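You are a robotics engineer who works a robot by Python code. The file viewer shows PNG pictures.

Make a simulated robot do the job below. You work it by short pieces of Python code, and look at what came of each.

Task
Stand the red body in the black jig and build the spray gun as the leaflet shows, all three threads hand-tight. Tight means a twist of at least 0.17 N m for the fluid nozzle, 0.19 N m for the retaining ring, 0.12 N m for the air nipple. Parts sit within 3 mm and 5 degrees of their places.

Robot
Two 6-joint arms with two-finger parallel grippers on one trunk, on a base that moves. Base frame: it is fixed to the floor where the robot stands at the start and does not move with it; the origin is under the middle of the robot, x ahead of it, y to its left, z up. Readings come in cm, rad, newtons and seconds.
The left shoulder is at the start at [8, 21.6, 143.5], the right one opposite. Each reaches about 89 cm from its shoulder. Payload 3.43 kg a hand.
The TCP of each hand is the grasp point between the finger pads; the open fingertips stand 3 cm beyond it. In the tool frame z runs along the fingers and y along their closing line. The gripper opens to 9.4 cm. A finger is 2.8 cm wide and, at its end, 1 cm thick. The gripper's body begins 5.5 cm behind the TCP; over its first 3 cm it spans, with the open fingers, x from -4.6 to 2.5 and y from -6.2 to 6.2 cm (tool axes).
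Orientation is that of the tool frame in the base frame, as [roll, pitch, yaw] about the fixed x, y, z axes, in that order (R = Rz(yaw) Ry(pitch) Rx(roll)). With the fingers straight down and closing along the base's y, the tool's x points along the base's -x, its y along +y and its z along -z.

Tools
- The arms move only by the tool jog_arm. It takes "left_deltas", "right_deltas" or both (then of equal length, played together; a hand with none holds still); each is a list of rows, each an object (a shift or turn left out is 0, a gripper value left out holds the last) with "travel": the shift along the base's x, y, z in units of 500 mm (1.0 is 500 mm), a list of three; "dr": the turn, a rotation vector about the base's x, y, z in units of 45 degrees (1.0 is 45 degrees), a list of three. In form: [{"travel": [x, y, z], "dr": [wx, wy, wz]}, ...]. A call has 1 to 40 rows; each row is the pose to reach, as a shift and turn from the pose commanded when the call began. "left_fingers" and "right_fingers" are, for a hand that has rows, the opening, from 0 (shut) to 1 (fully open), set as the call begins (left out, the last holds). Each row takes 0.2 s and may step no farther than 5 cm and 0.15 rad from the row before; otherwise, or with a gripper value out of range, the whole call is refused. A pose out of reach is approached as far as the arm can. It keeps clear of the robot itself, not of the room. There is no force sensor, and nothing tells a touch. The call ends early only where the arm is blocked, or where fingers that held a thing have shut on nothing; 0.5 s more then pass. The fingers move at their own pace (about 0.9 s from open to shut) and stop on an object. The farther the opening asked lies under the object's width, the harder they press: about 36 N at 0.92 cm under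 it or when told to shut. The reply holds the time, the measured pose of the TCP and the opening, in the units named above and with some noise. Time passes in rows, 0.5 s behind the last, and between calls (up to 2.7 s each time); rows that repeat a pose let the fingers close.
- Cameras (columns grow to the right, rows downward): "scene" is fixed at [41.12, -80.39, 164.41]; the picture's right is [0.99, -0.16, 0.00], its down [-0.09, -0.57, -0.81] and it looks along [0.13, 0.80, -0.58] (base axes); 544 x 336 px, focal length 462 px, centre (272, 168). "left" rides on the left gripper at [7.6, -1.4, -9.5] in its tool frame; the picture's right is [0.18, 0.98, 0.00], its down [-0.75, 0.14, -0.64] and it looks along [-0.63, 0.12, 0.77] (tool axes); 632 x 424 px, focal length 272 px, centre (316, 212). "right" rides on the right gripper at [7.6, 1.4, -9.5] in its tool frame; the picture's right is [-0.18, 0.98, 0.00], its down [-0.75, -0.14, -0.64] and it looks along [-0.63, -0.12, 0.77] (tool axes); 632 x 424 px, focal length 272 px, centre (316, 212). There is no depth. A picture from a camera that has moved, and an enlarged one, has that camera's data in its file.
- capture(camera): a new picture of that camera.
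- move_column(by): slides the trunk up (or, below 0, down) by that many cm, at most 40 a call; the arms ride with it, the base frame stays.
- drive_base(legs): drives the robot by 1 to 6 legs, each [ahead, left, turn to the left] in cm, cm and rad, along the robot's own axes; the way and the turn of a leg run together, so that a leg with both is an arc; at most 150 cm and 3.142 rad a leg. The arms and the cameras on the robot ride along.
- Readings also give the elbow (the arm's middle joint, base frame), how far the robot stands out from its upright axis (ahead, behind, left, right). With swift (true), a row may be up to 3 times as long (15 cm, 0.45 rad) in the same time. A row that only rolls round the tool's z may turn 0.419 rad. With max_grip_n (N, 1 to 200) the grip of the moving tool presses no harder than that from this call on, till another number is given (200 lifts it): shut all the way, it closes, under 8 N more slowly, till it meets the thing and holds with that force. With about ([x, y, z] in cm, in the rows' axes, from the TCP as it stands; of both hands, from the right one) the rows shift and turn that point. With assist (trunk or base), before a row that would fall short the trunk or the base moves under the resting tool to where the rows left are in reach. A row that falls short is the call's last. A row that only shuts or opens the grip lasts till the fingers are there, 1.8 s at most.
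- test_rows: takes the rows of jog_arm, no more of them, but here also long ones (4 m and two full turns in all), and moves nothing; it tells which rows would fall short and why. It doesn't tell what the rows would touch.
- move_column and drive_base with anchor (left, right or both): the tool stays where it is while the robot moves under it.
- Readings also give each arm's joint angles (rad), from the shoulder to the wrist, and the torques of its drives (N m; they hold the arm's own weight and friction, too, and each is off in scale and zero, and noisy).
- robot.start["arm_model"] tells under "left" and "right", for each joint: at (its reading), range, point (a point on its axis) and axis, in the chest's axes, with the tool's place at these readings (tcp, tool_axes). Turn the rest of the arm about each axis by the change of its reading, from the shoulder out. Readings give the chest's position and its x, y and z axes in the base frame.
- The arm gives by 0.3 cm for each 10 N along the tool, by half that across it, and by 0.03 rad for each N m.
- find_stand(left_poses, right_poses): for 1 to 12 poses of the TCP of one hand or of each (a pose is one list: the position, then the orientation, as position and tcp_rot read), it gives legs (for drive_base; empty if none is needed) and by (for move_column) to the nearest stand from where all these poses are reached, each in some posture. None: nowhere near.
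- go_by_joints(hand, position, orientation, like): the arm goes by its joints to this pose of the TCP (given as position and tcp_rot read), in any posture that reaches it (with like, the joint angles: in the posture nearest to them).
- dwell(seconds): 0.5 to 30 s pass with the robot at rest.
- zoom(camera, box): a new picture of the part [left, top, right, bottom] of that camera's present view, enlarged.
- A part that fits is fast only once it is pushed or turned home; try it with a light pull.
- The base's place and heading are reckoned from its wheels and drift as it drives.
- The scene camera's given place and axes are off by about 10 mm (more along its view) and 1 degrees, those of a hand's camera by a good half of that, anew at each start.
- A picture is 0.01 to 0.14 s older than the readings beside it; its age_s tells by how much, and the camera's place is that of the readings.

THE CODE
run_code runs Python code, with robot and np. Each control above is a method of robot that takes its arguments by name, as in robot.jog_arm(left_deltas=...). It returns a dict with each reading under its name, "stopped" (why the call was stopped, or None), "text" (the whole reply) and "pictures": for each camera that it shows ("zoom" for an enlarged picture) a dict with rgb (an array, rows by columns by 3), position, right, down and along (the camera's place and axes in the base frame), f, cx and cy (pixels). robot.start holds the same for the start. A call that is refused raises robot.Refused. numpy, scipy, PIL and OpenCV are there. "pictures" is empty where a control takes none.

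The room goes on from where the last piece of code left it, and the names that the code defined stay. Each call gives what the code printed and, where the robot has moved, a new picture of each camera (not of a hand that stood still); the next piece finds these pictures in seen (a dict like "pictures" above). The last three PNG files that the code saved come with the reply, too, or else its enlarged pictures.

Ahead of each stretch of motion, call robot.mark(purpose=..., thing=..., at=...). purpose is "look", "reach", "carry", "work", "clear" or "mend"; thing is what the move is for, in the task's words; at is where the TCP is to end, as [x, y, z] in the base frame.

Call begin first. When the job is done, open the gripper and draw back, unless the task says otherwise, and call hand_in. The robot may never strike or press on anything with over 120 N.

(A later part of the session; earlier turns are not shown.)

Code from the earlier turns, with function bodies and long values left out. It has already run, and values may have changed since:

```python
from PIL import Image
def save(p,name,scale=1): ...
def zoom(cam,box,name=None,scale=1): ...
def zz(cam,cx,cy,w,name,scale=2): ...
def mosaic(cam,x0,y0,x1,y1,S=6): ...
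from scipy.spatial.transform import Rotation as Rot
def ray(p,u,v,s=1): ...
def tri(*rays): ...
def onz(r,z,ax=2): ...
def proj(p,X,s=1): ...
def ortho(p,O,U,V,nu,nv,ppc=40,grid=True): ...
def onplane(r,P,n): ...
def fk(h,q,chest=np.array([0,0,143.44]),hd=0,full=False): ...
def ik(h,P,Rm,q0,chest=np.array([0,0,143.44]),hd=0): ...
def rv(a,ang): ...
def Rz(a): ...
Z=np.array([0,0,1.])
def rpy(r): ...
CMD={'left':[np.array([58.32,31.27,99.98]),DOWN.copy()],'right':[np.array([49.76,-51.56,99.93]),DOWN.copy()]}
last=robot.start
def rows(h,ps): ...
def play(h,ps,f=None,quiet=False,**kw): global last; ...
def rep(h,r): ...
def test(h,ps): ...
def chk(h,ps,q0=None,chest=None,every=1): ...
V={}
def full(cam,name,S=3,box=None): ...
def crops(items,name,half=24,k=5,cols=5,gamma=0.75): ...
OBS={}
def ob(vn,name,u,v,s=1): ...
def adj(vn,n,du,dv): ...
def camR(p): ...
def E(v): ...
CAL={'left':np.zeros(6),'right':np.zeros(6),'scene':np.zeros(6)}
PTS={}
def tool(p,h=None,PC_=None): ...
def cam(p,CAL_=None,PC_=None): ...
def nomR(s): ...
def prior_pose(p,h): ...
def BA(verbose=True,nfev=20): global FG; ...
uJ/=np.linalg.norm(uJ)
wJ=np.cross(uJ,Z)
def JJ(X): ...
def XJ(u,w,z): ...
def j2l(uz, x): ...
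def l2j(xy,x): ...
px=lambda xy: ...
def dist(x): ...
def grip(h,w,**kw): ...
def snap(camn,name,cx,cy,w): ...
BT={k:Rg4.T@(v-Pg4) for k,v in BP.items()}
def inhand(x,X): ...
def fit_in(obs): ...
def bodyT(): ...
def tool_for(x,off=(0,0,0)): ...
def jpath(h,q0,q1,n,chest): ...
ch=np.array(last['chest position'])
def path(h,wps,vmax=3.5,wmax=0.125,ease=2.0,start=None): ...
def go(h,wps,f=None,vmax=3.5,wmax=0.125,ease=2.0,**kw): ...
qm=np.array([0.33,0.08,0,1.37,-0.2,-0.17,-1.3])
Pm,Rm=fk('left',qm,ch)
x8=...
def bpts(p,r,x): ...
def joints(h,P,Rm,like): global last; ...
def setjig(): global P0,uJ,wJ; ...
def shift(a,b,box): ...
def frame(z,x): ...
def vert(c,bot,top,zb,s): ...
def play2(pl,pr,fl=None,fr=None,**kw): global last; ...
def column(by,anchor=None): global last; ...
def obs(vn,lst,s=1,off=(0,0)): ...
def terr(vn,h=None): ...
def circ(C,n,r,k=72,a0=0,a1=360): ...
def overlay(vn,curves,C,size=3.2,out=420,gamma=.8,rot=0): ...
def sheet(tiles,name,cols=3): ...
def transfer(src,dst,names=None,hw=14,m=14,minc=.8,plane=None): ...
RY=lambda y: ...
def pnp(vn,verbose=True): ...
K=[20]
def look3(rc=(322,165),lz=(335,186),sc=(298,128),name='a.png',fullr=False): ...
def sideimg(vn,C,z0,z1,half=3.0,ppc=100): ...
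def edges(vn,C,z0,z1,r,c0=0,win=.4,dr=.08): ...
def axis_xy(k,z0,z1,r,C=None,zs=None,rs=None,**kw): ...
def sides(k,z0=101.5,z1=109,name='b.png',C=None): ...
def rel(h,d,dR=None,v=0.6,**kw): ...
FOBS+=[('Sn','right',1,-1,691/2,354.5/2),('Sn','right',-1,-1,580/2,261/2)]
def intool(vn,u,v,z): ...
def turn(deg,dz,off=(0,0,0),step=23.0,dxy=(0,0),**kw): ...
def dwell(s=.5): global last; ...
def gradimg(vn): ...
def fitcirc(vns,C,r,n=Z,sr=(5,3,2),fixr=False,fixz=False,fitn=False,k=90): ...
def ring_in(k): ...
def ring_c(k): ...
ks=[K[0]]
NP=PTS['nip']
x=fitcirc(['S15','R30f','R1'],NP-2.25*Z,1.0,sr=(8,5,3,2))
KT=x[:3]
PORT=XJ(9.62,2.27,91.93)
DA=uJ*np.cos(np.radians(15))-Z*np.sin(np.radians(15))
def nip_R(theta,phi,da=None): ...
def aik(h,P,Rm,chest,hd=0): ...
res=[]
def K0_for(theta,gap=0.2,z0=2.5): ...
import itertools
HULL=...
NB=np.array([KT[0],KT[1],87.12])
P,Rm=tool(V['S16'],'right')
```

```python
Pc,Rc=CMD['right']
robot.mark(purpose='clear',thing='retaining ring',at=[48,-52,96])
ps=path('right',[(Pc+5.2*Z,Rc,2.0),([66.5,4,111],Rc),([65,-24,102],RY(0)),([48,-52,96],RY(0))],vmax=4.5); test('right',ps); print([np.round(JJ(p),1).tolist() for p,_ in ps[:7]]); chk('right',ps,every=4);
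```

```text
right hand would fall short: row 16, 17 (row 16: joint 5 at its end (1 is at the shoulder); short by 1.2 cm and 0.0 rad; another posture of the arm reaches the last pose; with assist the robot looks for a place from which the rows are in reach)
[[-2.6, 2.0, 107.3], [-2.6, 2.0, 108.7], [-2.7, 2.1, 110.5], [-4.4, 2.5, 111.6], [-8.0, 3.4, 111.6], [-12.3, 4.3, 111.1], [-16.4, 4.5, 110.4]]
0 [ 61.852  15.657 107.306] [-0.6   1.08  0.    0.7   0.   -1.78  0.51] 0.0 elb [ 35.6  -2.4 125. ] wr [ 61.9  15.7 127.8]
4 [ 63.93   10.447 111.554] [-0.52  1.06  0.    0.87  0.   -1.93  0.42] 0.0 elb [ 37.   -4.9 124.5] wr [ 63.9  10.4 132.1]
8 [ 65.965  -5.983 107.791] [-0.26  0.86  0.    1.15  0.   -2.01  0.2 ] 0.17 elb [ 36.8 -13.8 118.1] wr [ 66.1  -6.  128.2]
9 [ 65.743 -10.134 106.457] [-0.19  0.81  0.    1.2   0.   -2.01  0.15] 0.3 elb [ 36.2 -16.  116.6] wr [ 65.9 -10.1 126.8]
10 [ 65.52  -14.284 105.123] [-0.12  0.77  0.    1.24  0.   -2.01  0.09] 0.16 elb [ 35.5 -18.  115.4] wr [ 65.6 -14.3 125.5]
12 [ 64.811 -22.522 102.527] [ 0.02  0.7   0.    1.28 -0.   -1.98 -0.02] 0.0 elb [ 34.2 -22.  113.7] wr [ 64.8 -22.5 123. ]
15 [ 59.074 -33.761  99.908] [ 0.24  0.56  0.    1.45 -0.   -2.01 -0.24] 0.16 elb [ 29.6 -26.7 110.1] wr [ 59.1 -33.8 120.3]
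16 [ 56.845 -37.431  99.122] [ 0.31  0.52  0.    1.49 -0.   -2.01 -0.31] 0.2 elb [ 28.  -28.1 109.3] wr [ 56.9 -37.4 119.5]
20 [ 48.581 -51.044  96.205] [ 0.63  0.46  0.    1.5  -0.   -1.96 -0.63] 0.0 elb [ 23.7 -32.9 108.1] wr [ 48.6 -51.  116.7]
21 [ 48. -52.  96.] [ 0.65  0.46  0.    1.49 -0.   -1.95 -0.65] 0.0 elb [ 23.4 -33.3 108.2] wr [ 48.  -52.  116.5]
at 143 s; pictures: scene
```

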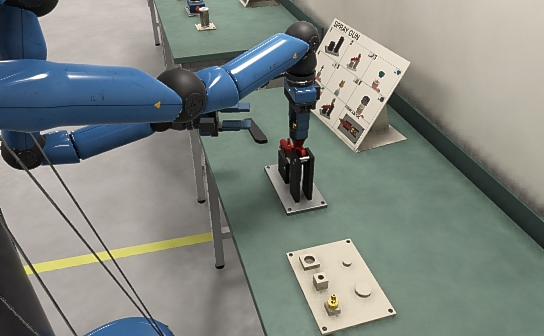

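```python
Rt1=rv([0,1,0],-10)@RY(0); Rt2=rv([.6,.8,0],-12)@RY(0)
ps=path('right',[(Pc+6*Z,Rc,2.0),([66.5,4,111.5],Rc),([65,-24,102],Rt1),([51,-54,97],Rt2)],vmax=4.5); t=robot.test_rows(right_deltas=rows('right',ps))['text']; print(t)
robot.mark(purpose='clear',thing='retaining ring',at=[51,-54,97])
if t.startswith('every'):
    grip('right',6.0)
    r=play('right',ps)
    k=look3(); sides(k)
    full('left',f'L{k}f'); transfer('L16f',f'L{k}f'); pnp(f'L{k}f'); KL2=k
    snap('left','Lport',155,66,105); full('scene','Sg',6,(240,100,340,220)); save(V['Sg'],'c.png',1.5)
```

```text
every row is in reach
t 143.9 stop None pos [61.98, 15.68, 106.95] err [0.128 0.023 0.149] rot err [-0.001  0.003  0.003] w 5.97
  q [-0.604, 1.08, 0.0, 0.674, 0.0, -1.758, 0.506] tau [-1.34, 21.8, -2.22, 5.65, 0.09, 0.26, -0.36] chest [-0.0, 0.03, 138.93]
t 148.7 stop None pos [51.22, -54.17, 97.14] err [ 0.22 -0.17  0.14] rot err [ 0.003  0.001 -0.001] w 5.97
  q [0.646, 0.456, 0.0, 1.522, 0.002, -1.77, -0.644] tau [-1.59, 15.05, -2.2, 5.69, -0.03, 0.63, -0.35] chest [-0.0, 0.02, 138.93]
look 65
L65f {'s++': [-1.3, 3.1], 's-+': [-1.0, 3.6], 's--': [-1.7, 1.2], 'pinD': [-0.7, 3.1], 'pinC': [-0.9, 1.9], 'lb+': [-1.4, 3.2], 'tb+': [-1.0, 1.0], 'tb-': [-0.7, 1.7], 'lb-': [-0.5, 2.6]}
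L65f BA [-0.058  0.081  0.072] [-0.076 -0.045  0.055] read [-0.16 -0.01  0.05]
[ 0.1 -0.2 -0.  -0.2  0.9  0.4 -0.4 -0.4 -0.1  0.3  0.3 -0.3  0.2  0.9 -0.1 -0.  -0.4 -0.4]
at 149 s; pictures: scene, right, a.png, b.png, c.png
```

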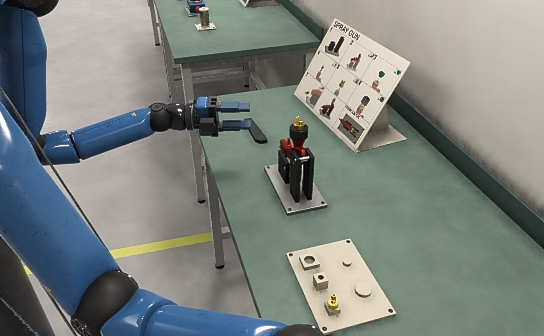

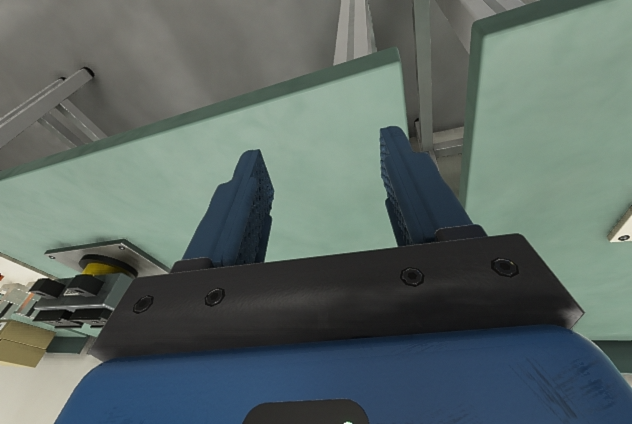

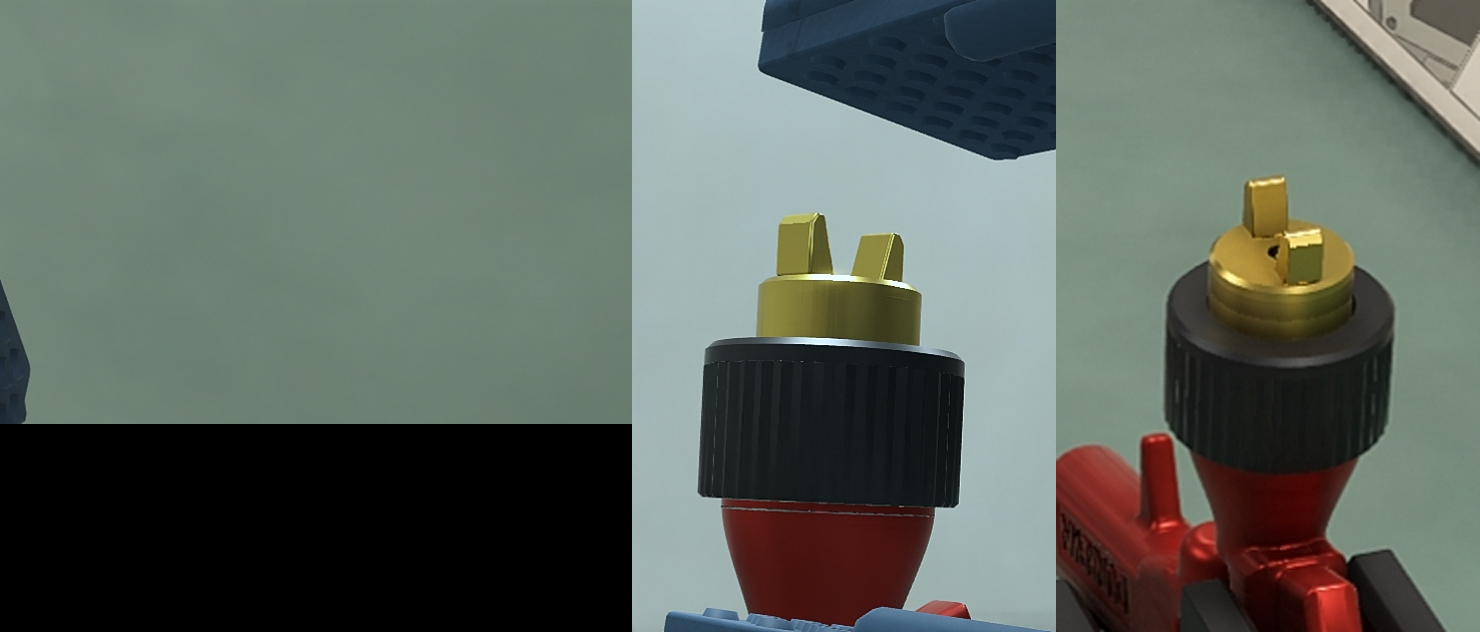

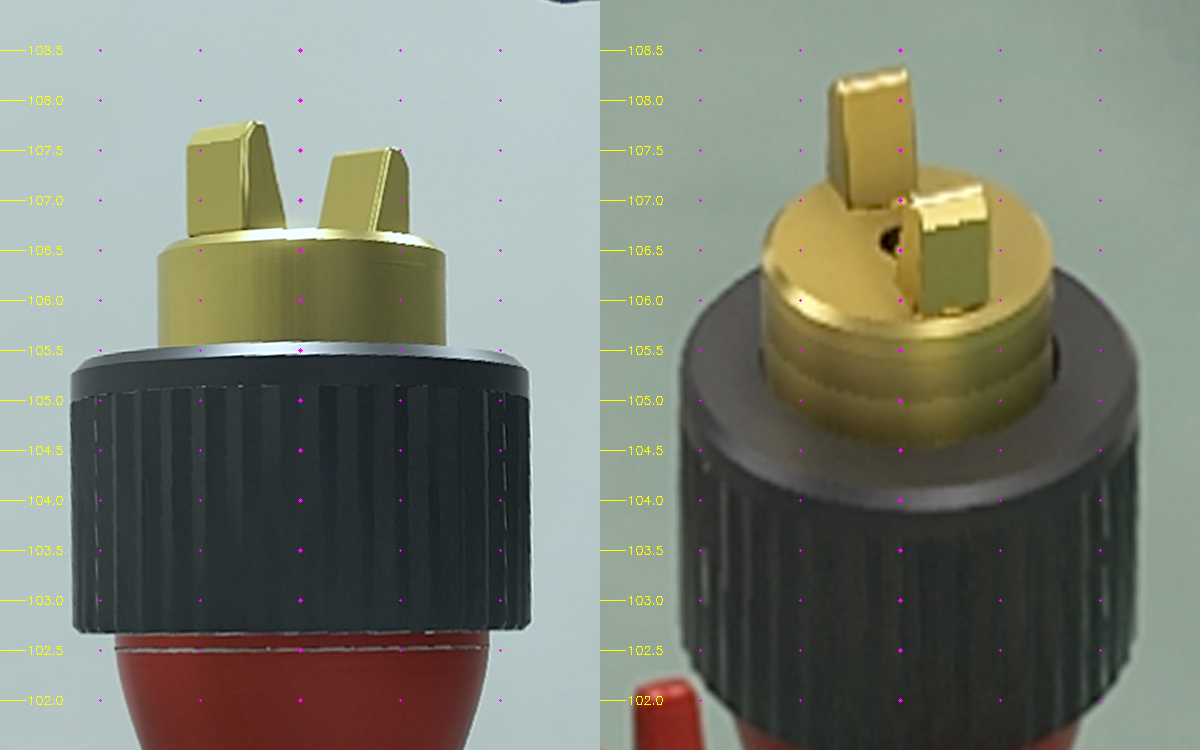

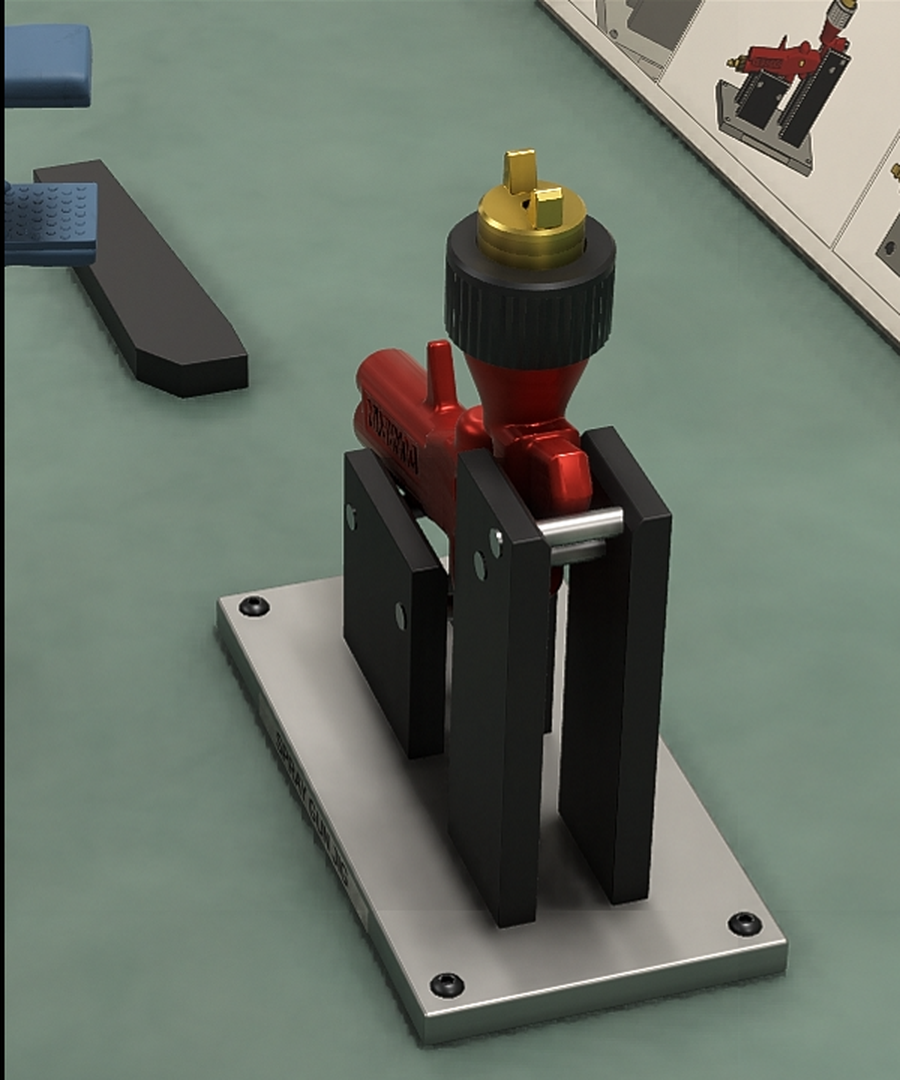

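```python
c=cam('Sg'); print('hook',JJ(onplane(ray(c,439,342,1.5),XJ(4.87,0,0),uJ)))
PORT=XJ(9.62,2.3,91.93)
# bore radius from earlier close view (in-hand pose known)
P,Rm=tool(V['L10f']); x=fitcirc(['L10'],P+Rm@inhand(x8,BT['port']),.65,n=DA,sr=(6,4,2))
x=fitcirc(['Lport'],PORT,.65,n=DA,sr=(10,6,3,2)); 
o=cam('Lport')['position']; Xp=onplane((o,x[:3]-o),XJ(0,2.33,0),wJ); print(JJ(Xp),x[3]*np.linalg.norm(Xp-o)/np.linalg.norm(x[:3]-o))
def cyl_sil(vn,C,d,r,s0,s1):
    o=cam(vn)['position']; v=o-C; v-=(v@d)*d; D=np.linalg.norm(v); v/=D; e=np.cross(d,v); a=r/D
    return np.vstack([C+np.linspace(s0,s1,25)[:,None]*d+r*(a*v+sg*np.sqrt(1-a*a)*e) for sg in(1,-1)])
UP=np.cross(wJ,DA)
sheet([overlay('Lport',[circ(Xp,DA,.65,36),circ(Xp-.08*DA,DA,1.09,48)],Xp,2,600,rot=1),overlay(f'L{KL2}f',[cyl_sil(f'L{KL2}f',Xp,DA,1.09,-7,0),cyl_sil(f'L{KL2}f',Xp+1.73*UP,DA,.8,-7,0)],Xp-3*DA,5,600,rot=1)],'a.png',2)
t=np.radians(70); Rn=frame(Rz(-20)@[np.sin(t),0,-np.cos(t)],Z); K0=K0_for(70); Pn=NB-Rn@K0
ch=np.array(last['chest position']); qa=np.array(last['left_joint angles']); print(qa)
for Pv in ([50,-8,99],[48,0,100],[53,-14,97],Pn-5*Rn[:,2]+2*Z):
    Pv=np.array(Pv,float); qb=aik('left',Pv,Rn,ch); print(Pv,qb)
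    print([np.round(p+3*r[:,2],0).tolist() for p,r in jpath('left',qa,qb,8,ch)])
```

```text
hook [ 4.87   2.357 97.724]
circle [60.357 27.804 97.952] r 0.651 tilt [-0.  0.] med res 0.29 [85]
circle [60.469 27.86  91.975] r 0.656 tilt [-0. -0.] med res 0.43 [83]
[ 9.699  2.33  91.99 ] 0.6547607903361358
[ 0.33  -0.401  0.     2.084 -1.785  0.48   0.124]
[50. -8. 99.] [-0.765 -0.063  0.     1.859 -0.627 -0.705 -2.487]
[[53.0, 23.0, 106.0], [55.0, 20.0, 108.0], [57.0, 17.0, 108.0], [58.0, 13.0, 107.0], [58.0, 9.0, 106.0], [58.0, 3.0, 104.0], [56.0, -3.0, 101.0], [53.0, -9.0, 98.0]]
[ 48.   0. 100.] [-0.6   -0.243  0.     2.06  -0.399 -0.644 -2.729]
[[53.0, 23.0, 107.0], [54.0, 21.0, 109.0], [54.0, 19.0, 109.0], [55.0, 17.0, 109.0], [55.0, 14.0, 107.0], [55.0, 10.0, 105.0], [53.0, 5.0, 102.0], [51.0, -1.0, 99.0]]
[ 53. -14.  97.] [-0.822  0.109  0.     1.6   -0.757 -0.674 -2.332]
[[54.0, 22.0, 105.0], [57.0, 19.0, 106.0], [59.0, 15.0, 106.0], [61.0, 11.0, 105.0], [61.0, 5.0, 104.0], [61.0, -1.0, 101.0], [59.0, -8.0, 99.0], [56.0, -15.0, 96.0]]
[ 55.397 -21.077  93.372] [-0.888  0.322  0.     1.197 -1.015 -0.604 -2.015]
[[55.0, 22.0, 104.0], [59.0, 18.0, 103.0], [62.0, 13.0, 102.0], [64.0, 7.0, 100.0], [65.0, 0.0, 99.0], [64.0, -7.0, 97.0], [62.0, -15.0, 94.0], [58.0, -22.0, 92.0]]
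at 149 s; pictures: a.png
```

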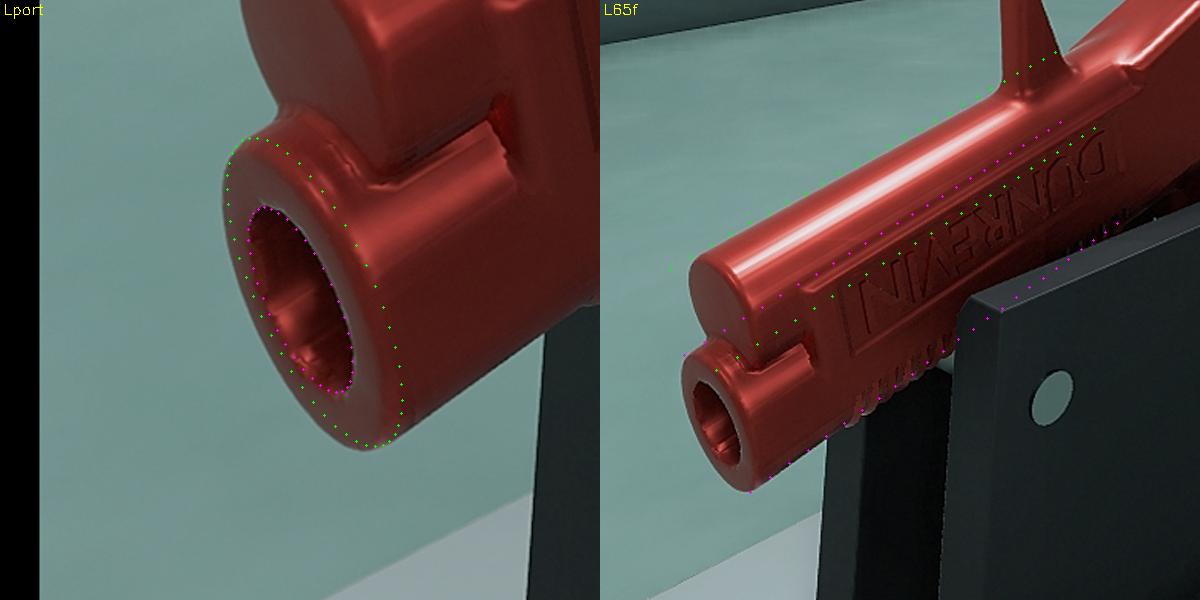

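```python
PORT=Xp.copy(); DA=uJ*np.cos(np.radians(14.8))-Z*np.sin(np.radians(14.8)); UP=np.cross(wJ,DA)
for qb in ([-0.45,-0.40,0,2.0,-1.1,-0.45,-1.9],[-0.5,-0.36,0,1.9,-1.2,-0.45,-1.8],[-0.4,-0.45,0,2.05,-1.0,-0.42,-2.0]):
    qb=np.array(qb); Pv,Rv=fk('left',qb,ch); print(Pv,Rv[:,2],Rv[:,0],np.degrees(Rot.from_matrix(Rv@Rn.T).magnitude()))
    print([np.round(p+3*r[:,2],0).tolist() for p,r in jpath('left',qa,qb,8,ch)], min((p+HULL@r.T)[:,2].min() for p,r in jpath('left',qa,qb,8,ch)))
```

```text
[47.191 11.471 97.869] [ 0.984 -0.045 -0.171] [0.175 0.104 0.979] 22.44287573844092
[[52.0, 23.0, 105.0], [52.0, 22.0, 105.0], [52.0, 20.0, 105.0], [53.0, 19.0, 104.0], [52.0, 17.0, 103.0], [52.0, 15.0, 102.0], [51.0, 13.0, 100.0], [50.0, 11.0, 97.0]] 94.10347112797679
[47.652  9.383 95.269] [ 0.98  -0.073 -0.185] [0.191 0.081 0.978] 20.20207098274533
[[52.0, 23.0, 104.0], [53.0, 21.0, 104.0], [53.0, 19.0, 104.0], [53.0, 17.0, 103.0], [53.0, 15.0, 101.0], [53.0, 13.0, 99.0], [52.0, 11.0, 97.0], [51.0, 9.0, 95.0]] 91.62314980337594
[45.953 13.17  97.984] [ 0.98  -0.042 -0.193] [0.197 0.103 0.975] 22.06331827525406
[[52.0, 24.0, 105.0], [52.0, 22.0, 105.0], [52.0, 21.0, 105.0], [52.0, 19.0, 105.0], [51.0, 18.0, 104.0], [51.0, 16.0, 102.0], [50.0, 15.0, 100.0], [49.0, 13.0, 97.0]] 94.37527708767513
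at 149 s; pictures: none, as the robot has not moved
```

```python
qb=np.array([-0.45,-0.40,0,2.0,-1.1,-0.45,-1.9]); Pv,Rv=fk('left',qb,ch); Rv=Rot.from_matrix(Rv).as_matrix()
robot.mark(purpose='reach',thing='air nipple',at=Pn.tolist())
r=joints('left',Pv,Rv,qb)
ps=path('left',[([50,-8,97],Rn),(Pn-6*Rn[:,2]+0.8*Z,Rn),(Pn-2.5*Rn[:,2],Rn,1.8)],vmax=4); chk('left',ps,every=3); t=robot.test_rows(left_deltas=rows('left',ps))['text']; print(t)
if t.startswith('every'):
    r=play('left',ps,f=3.8)
    full('left','N1'); snap('left','N1z',335,165,105); snap('scene','SN1',325,295,110); save(V['N1'],'a.png',.7); save(V['SN1'],'b.png',2); save(V['N1z'],'c.png')
```

```text
t 151.9 stop None pos [47.16, 11.5, 97.86] err [-0.031  0.029 -0.009] rot err [-0.     0.003 -0.003] w 4.52
  q [-0.447, -0.403, 0.0, 2.004, -1.086, -0.447, -1.915] tau [-1.61, 3.23, 0.98, 8.27, -0.34, 0.17, 0.19] chest [-0.01, 0.02, 138.93]
0 [47.335 10.47  97.824] [-0.47 -0.39  0.    1.99 -1.08 -0.47 -1.93] 0.0 elb [ -1.2  26.3 104. ] wr [ 27.2  11.7 101.5]
3 [48.837  0.063 97.36 ] [-0.67 -0.22  0.    1.91 -0.85 -0.59 -2.22] 0.0 elb [  4.5  24.3 102.8] wr [ 29.6   4.5 102.9]
6 [ 51.114 -11.128  95.89 ] [-0.81  0.01  0.    1.68 -0.76 -0.65 -2.33] 0.0 elb [ 10.9  18.5 102.8] wr [ 33.   -4.5 102.9]
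9 [ 54.868 -20.362  92.359] [-0.89  0.3   0.    1.2  -1.04 -0.59 -1.98] 0.0 elb [ 16.9  10.6 105.4] wr [ 36.8 -13.8  99.4]
12 [ 57.605 -21.88   90.517] [-0.86  0.42  0.    0.96 -1.21 -0.52 -1.79] 0.0 elb [ 19.7   7.8 107.3] wr [ 39.5 -15.3  97.5]
every row is in reach
t 154.8 stop None pos [57.76, -21.92, 90.5] err [ 0.155 -0.04  -0.017] rot err [ 0.001 -0.002  0.   ] w 3.73
  q [-0.864, 0.419, 0.0, 0.953, -1.218, -0.517, -1.782] tau [-0.92, 16.52, 0.89, 7.7, -0.42, -0.16, 0.12] chest [0.02, -0.01, 138.93]
at 155 s; pictures: scene, left, a.png, b.png, c.png
```

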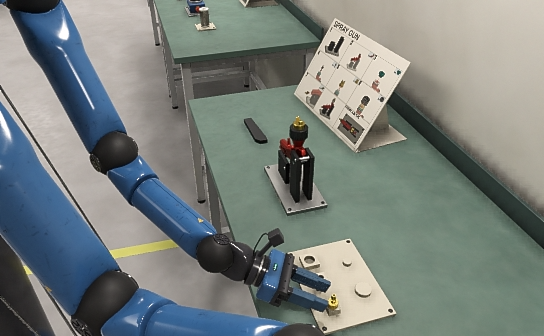

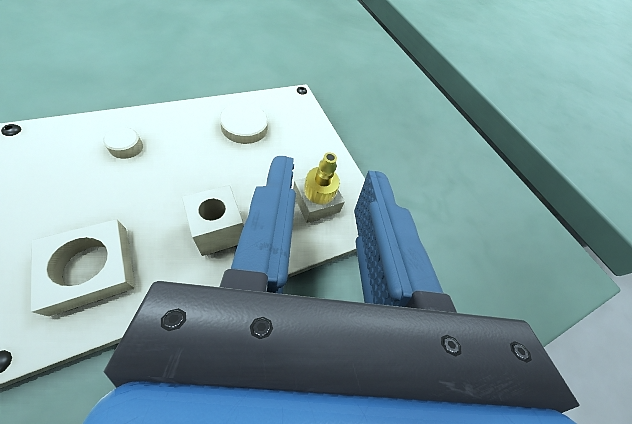

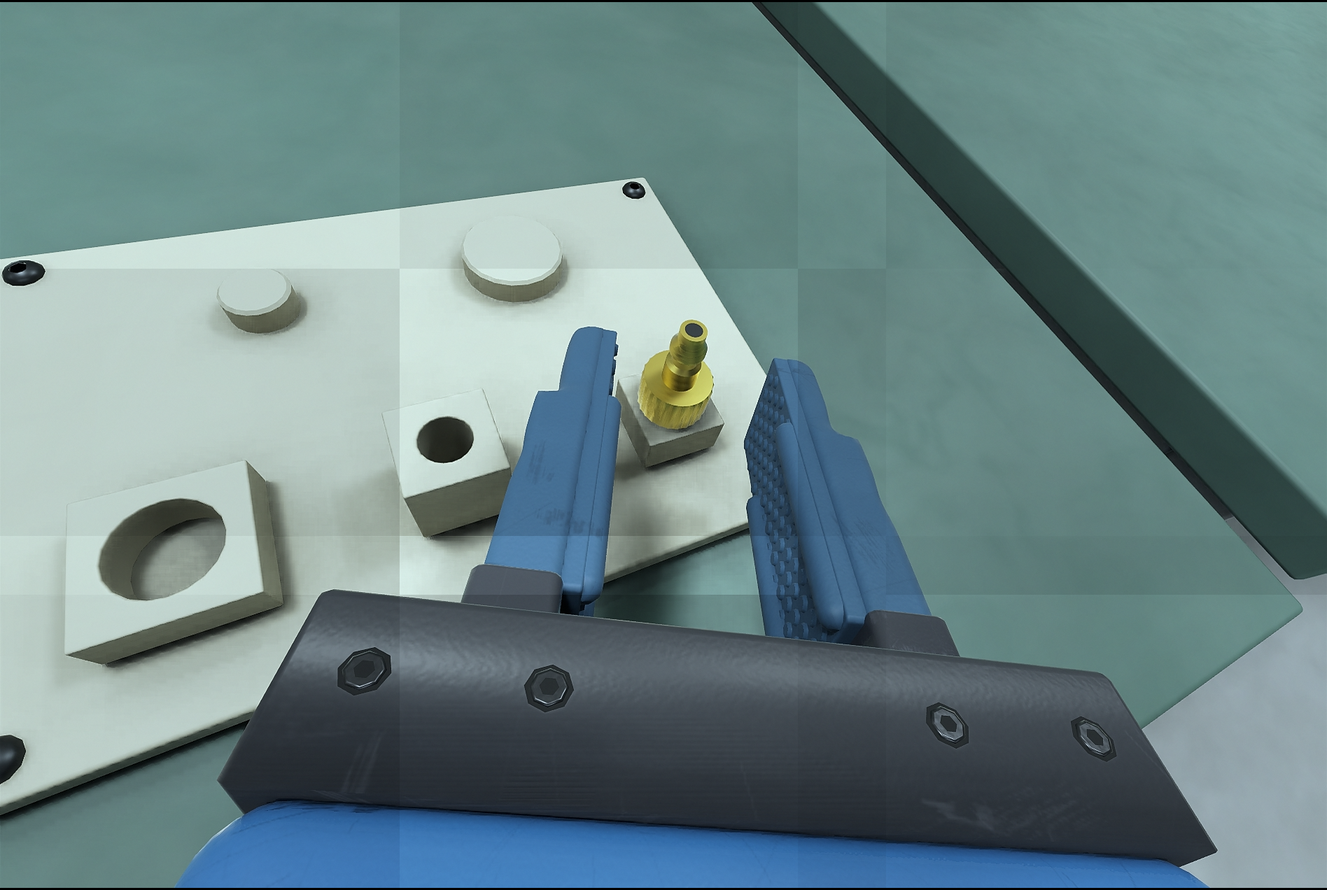

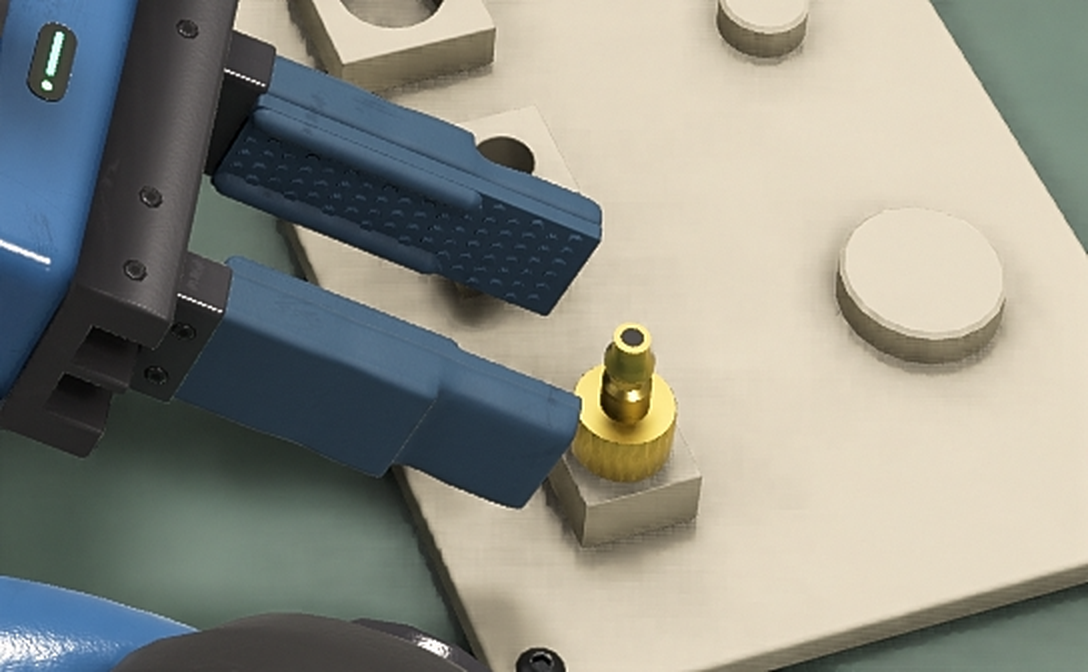

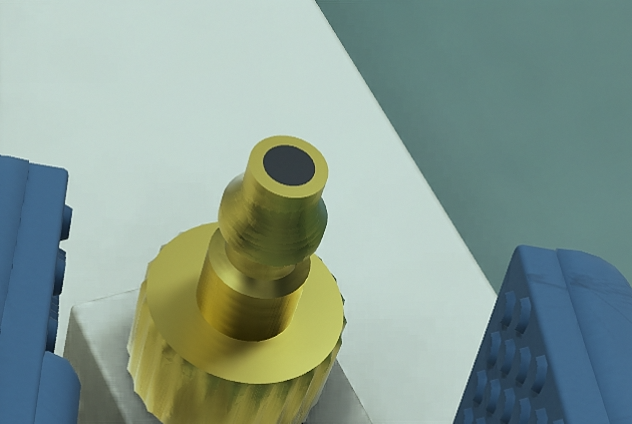

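```python
new=[]
obs('N1z',[('nip',289,165.5)]); obs('N1',[('t+-',635,187),('t++',20,267),('pa',246,460),('pb',65,655),('pc',262,603),('pn',484,390),('q1',648.5,449),('q2',724,422)],.7)
obs('SN1',[('q1',586,505),('q2',701,475)],2)
FOBS+=[('SN1','left',1,-1,599/2,236/2),('SN1','left',-1,-1,546/2,316/2)]
crops([(v,*OBS[v,n],n) for v,n in new],'a.png',half=20,cols=6)
V['Sn30']=None; V.pop('Sn30'); FOBS=[f for f in FOBS if f[0]!='Sn']
for key in [kk for kk in OBS if kk[0] in ('L21f','L47f')]: OBS.pop(key)
sd=BA(); setjig(); terr('N1')
for n in ['nip','q1','q2']: print(n,PTS[n],sd[n])
x=fitcirc(['S15','R30f','R1','N1z','SN1'],KT,1.01,sr=(5,3,2)); KT=x[:3]
sheet([overlay(v,[circ(KT,Z,x[3],36),circ(KT-1.25*Z,Z,1.06,36)],KT,2.6,500) for v in ['N1','SN1']],'b.png',2)
```

```text
J0 labB(2.0,-0.6) rms 0.64
L1  rms 0.62
L10f  rms 0.53
L11f s++(0.2,1.9) lb+(-1.6,-1.8) rms 0.95
L15f  rms 0.31
L16f  rms 0.31
L2 labA(-3.3,0.3) rms 1.29
L65f  rms 0.43
LB  rms 0.53
LJ  rms 0.42
N1 pc(1.3,-10.0) pn(-3.1,-0.3) rms 2.66
N1z  rms 0.46
R1  rms 0.17
R2  rms 0.30
R21  rms 0.04
R21f  rms 0.46
R3  rms 0.53
R30  rms 0.70
R30f  rms 0.26
R4 pa(-0.8,-2.0) pc(0.7,1.9) rms 0.84
S15  rms 0.37
S17 pc(-0.5,2.7) rms 1.12
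S21  rms 0.16
SN1 q1(5.6,-0.8) q2(-63.4,0.7) rms 31.80
F L1 -1 1 [ 0.7 -1.4];F L1 1 -1 [-1.2 -1.2];F L1 -1 -1 [-2.2  0.1];F R1 -1 1 [-0.2 -2.4];F SN1 1 -1 [1. 3.];
cost 242.5070026348311 FG [1.358 0.079 2.934]
left [ 0.484 -0.611  0.145] [ 0.448 -0.163 -0.112] sd [0.018 0.017 0.02 ] [0.053 0.043 0.043]
right [-0.259 -0.333 -0.4  ] [-0.331 -0.242 -0.271] sd [0.024 0.02  0.028] [0.079 0.062 0.053]
scene [-0.668  1.411 -0.976] [-0.464 -0.024  0.116] sd [0.122 0.06  0.169] [0.057 0.055 0.06 ]
jig [59.471 17.94  86.27 ] [-0.138  0.99   0.   ] [-0.614  2.279 86.484]
N1 BA [ 0.066 -0.012  0.025] [-0.032 -0.105  0.025] read [ 0.155 -0.04  -0.017]
nip [ 61.465 -23.27   90.429] [0.021 0.023 0.031]
q1 [ 61.262 -22.886  84.68 ] [0.04  0.03  0.059]
q2 [ 60.161 -24.395  87.774] [0.036 0.031 0.05 ]
circle [ 61.463 -23.276  88.42 ] r 1.006 tilt [-0. -0.] med res 0.54 [78, 57, 76, 76, 76]
at 155 s; pictures: a.png, b.png
```

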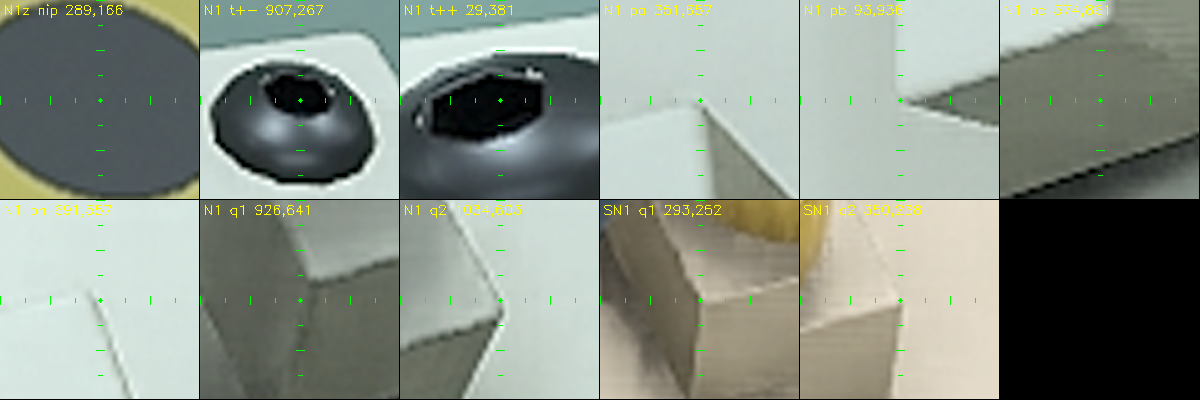

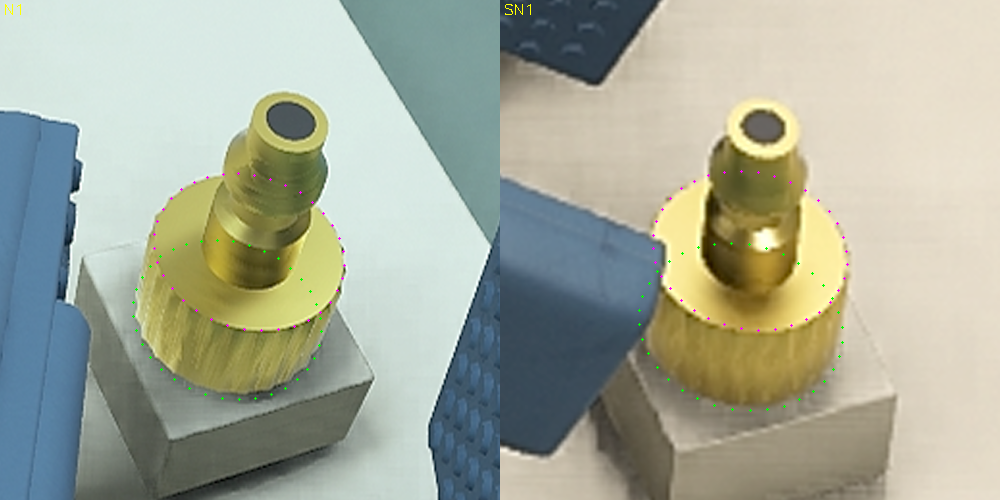

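```python
OBS['N1','q1']=OBS.pop(('N1','q2'))+[.5,2.5]; OBS.pop(('SN1','q2')); PTS.pop('q1'); PTS.pop('q2')
for a in [('t+-',0,-1.5),('t++',-3,1),('pc',3,-15),('pn',-2,-2),('pa',0,.5)]: adj('N1',*a)
sd=BA(False); setjig(); terr('N1'); print(CAL['left'],PTS['q1'],PTS['nip'])
x=fitcirc(['S15','R30f','R1','N1z','SN1'],KT,1.01,sr=(5,3,2)); KT=x[:3]
NB=KT-1.2*Z; K0=K0_for(70,gap=0.18); P,Rm=tool(V['N1']); Pn=CMD['left'][0]+(NB-Rn@K0-P); print(NB,Pn,K0)
r=go('left',[(Pn,Rn)],vmax=1.2,ease=1)
full('left','N2'); snap('left','N2z',335,190,105); snap('scene','SN2',325,295,110); save(V['SN2'],'b.png',2); save(V['N2z'],'c.png')
transfer('N1','N2',names=['t+-','t++','pa','pn','pb'],plane=Z); pnp('N2')
x=fitcirc(['N2z'],KT,1.006,sr=(10,5,3,2),fixr=True,fixz=True); P,Rm=tool(V['N2']); print('K0 now',Rm.T@(x[:3]-1.2*Z-P),Rm.T@(NB-P))
```

```text
jig [59.472 17.941 86.273] [-0.138  0.99   0.   ] [-0.613  2.28  86.487]
N1 BA [ 0.063 -0.003  0.011] [-0.024 -0.1   -0.023] read [ 0.155 -0.04  -0.017]
[ 0.484 -0.618  0.143  0.008 -0.003 -0.002] [ 60.39  -24.652  87.18 ] [ 61.462 -23.263  90.412]
circle [ 61.46  -23.267  88.402] r 1.006 tilt [-0. -0.] med res 0.38 [79, 57, 79, 74, 77]
[ 61.46  -23.267  87.202] [ 59.759 -22.668  89.713] [-1.774  0.     2.5  ]
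t 156.0 stop None pos [59.87, -22.63, 89.63] err [ 0.111  0.038 -0.083] rot err [ 0.001 -0.004  0.   ] w 3.73
  q [-0.841, 0.518, 0.0, 0.761, -1.377, -0.469, -1.609] tau [-1.64, 18.32, 0.02, 8.02, -0.5, -0.27, 0.16] chest [0.01, 0.01, 138.93]
N2 {'t+-': [1.2, -3.2], 'pa': [2.0, -5.3], 'pn': [2.7, -3.6]}
N2 BA [ 0.023  0.07  -0.027] [ 0.019 -0.06   0.06 ] read [ 0.111  0.038 -0.083]
[ 0.2  0.5  0.2  0.7 -0.6 -0.6]
circle [ 61.449 -23.266  88.402] r 1.006 tilt [-0. -0.] med res 0.23 [80]
K0 now [-1.722  0.061  2.534] [-1.719  0.058  2.544]
at 156 s; pictures: scene, left, b.png, c.png
```

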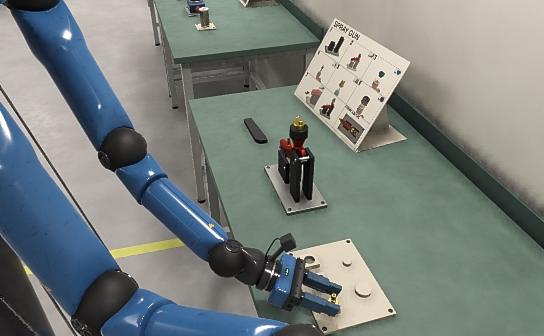

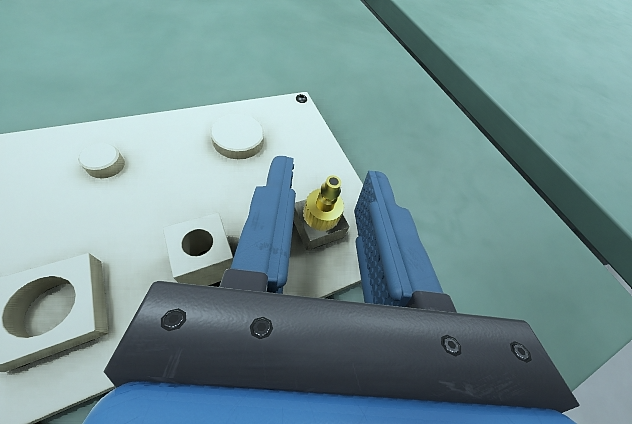

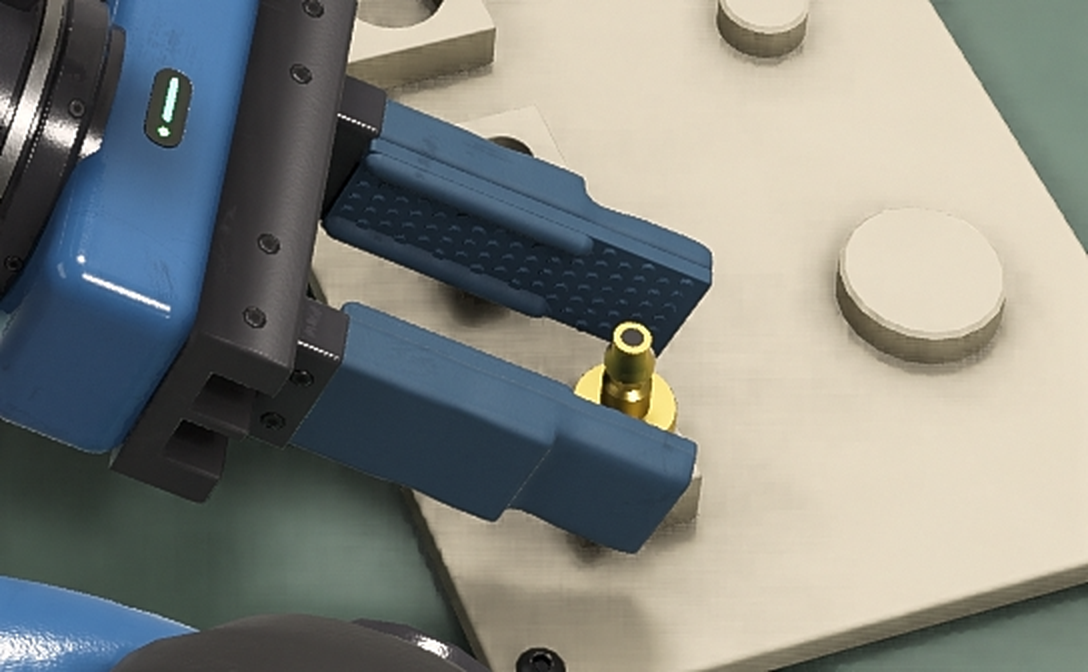

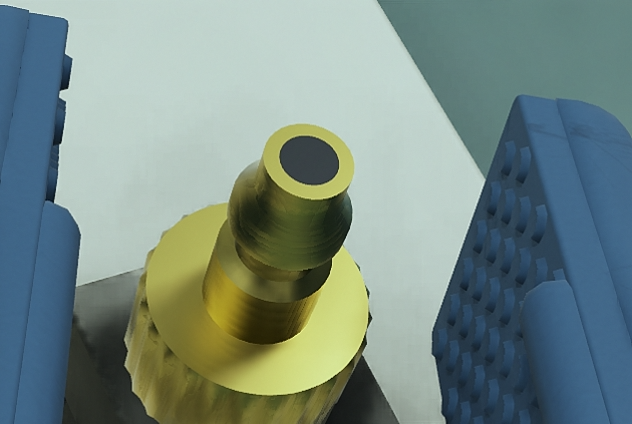

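```python
p=full('scene','Sn0',S=2); save(p,'s.png',1)
p=full('left','Ln0',S=2); save(p,'l.png',1)
p=snap('left','N3z',335,190,105); save(p,'z.png',1)
```

```text
at 156 s; pictures: s.png, l.png, z.png
```

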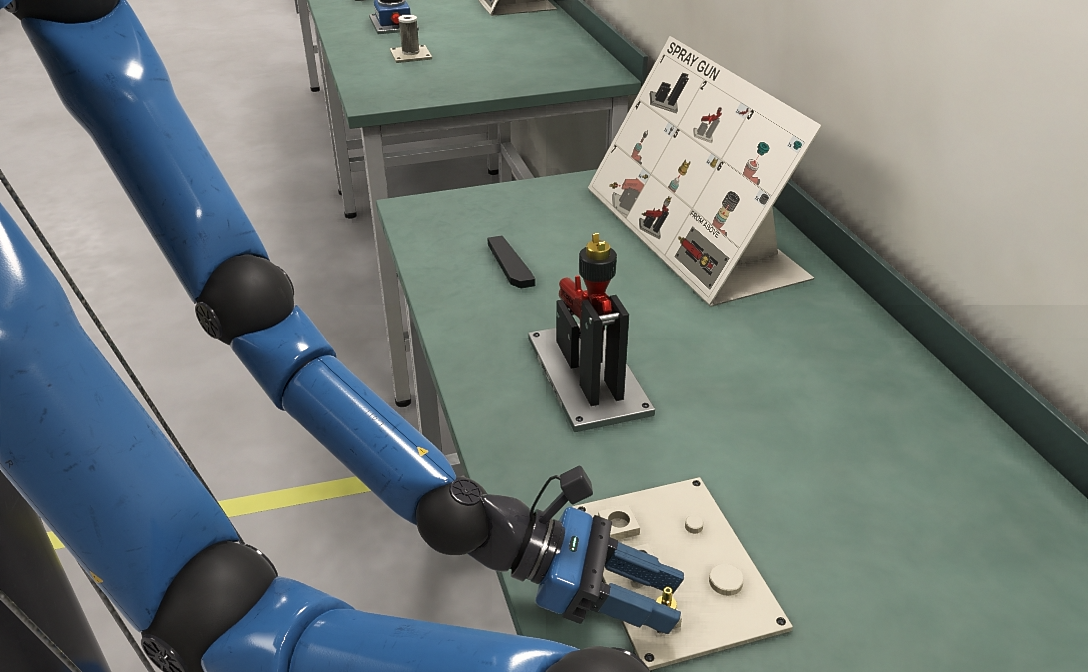

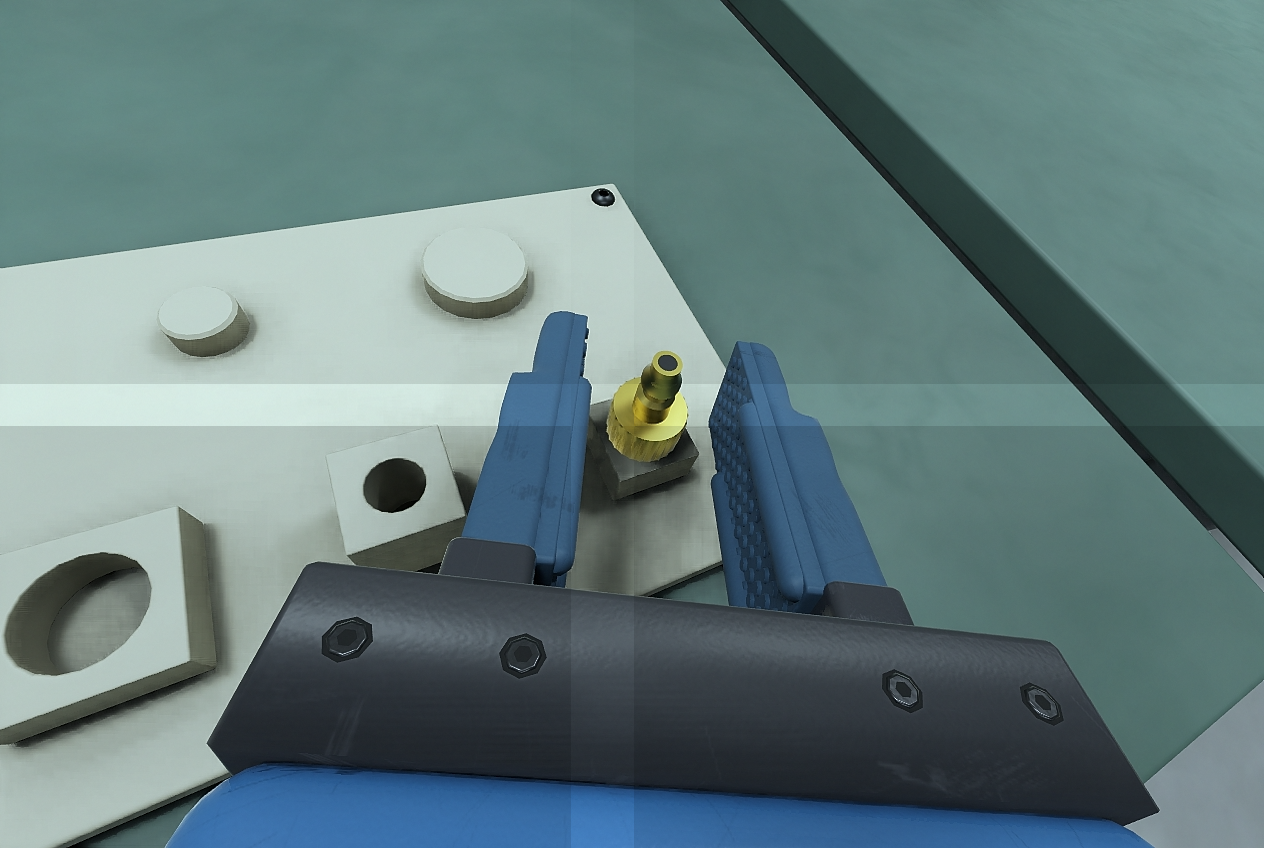

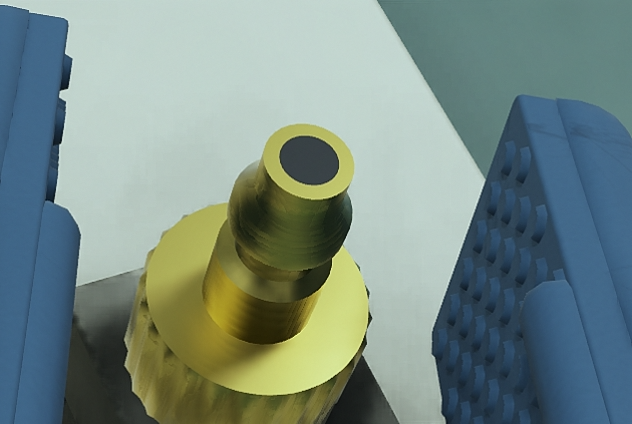

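```python
Pn,Rn=[c.copy() for c in CMD['left']]
P1=Pn+0.06*Rn[:,1]+0.03*Z
robot.mark(purpose='reach',thing='air nipple',at=P1.tolist())
r=play('left',[(P1,Rn)]*1,f=0,max_grip_n=200)
p=snap('left','N4z',335,190,105); save(p,'z.png',1)
print(r['text'])
```

```text
t 157.0 stop None pos [59.93, -22.81, 89.6] err [ 0.192 -0.086 -0.143] rot err [ 0.001 -0.002  0.001] w 1.95
  q [-0.843, 0.522, 0.0, 0.756, -1.379, -0.471, -1.606] tau [-1.1, 17.77, 1.03, 7.51, -0.44, -0.23, 0.19] chest [-0.0, 0.02, 138.93]
clock: 157.0
left_position: [59.93, -22.81, 89.6]
left_tcp_rot: [-3.136, -1.223, -0.353]
left_grip_width: 1.95
left_joint angles: [-0.843, 0.522, 0.0, 0.756, -1.379, -0.471, -1.606]
left_joint torques: [-1.1, 17.77, 1.03, 7.51, -0.44, -0.23, 0.19]
left_elbow: [22.1, 5.55, 109.07]
right_position: [51.24, -54.14, 97.15]
right_tcp_rot: [-3.015, 0.167, -3.131]
right_grip_width: 5.97
right_joint angles: [0.644, 0.454, 0.0, 1.524, 0.0, -1.77, -0.642]
right_joint torques: [-1.29, 15.53, -2.28, 5.55, 0.06, 0.54, -0.39]
right_elbow: [23.75, -33.05, 108.13]
left joints allow a turn about the tool's z of: [1.396, -4.538]
trunk travel left (down, up): [-72.1, 11.9]
robot x, y, heading: [0.11, -0.06, 0.003]
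stands out: [63.6, 33.2, 31.4, 58.6]
chest position: [-0.0, 0.02, 138.93]
chest axes: [[1.0, 0.0, -0.0002], [0.0, 1.0, 0.0001], [0.0002, -0.0001, 1.0]]
at 157 s; pictures: scene, left, z.png
```

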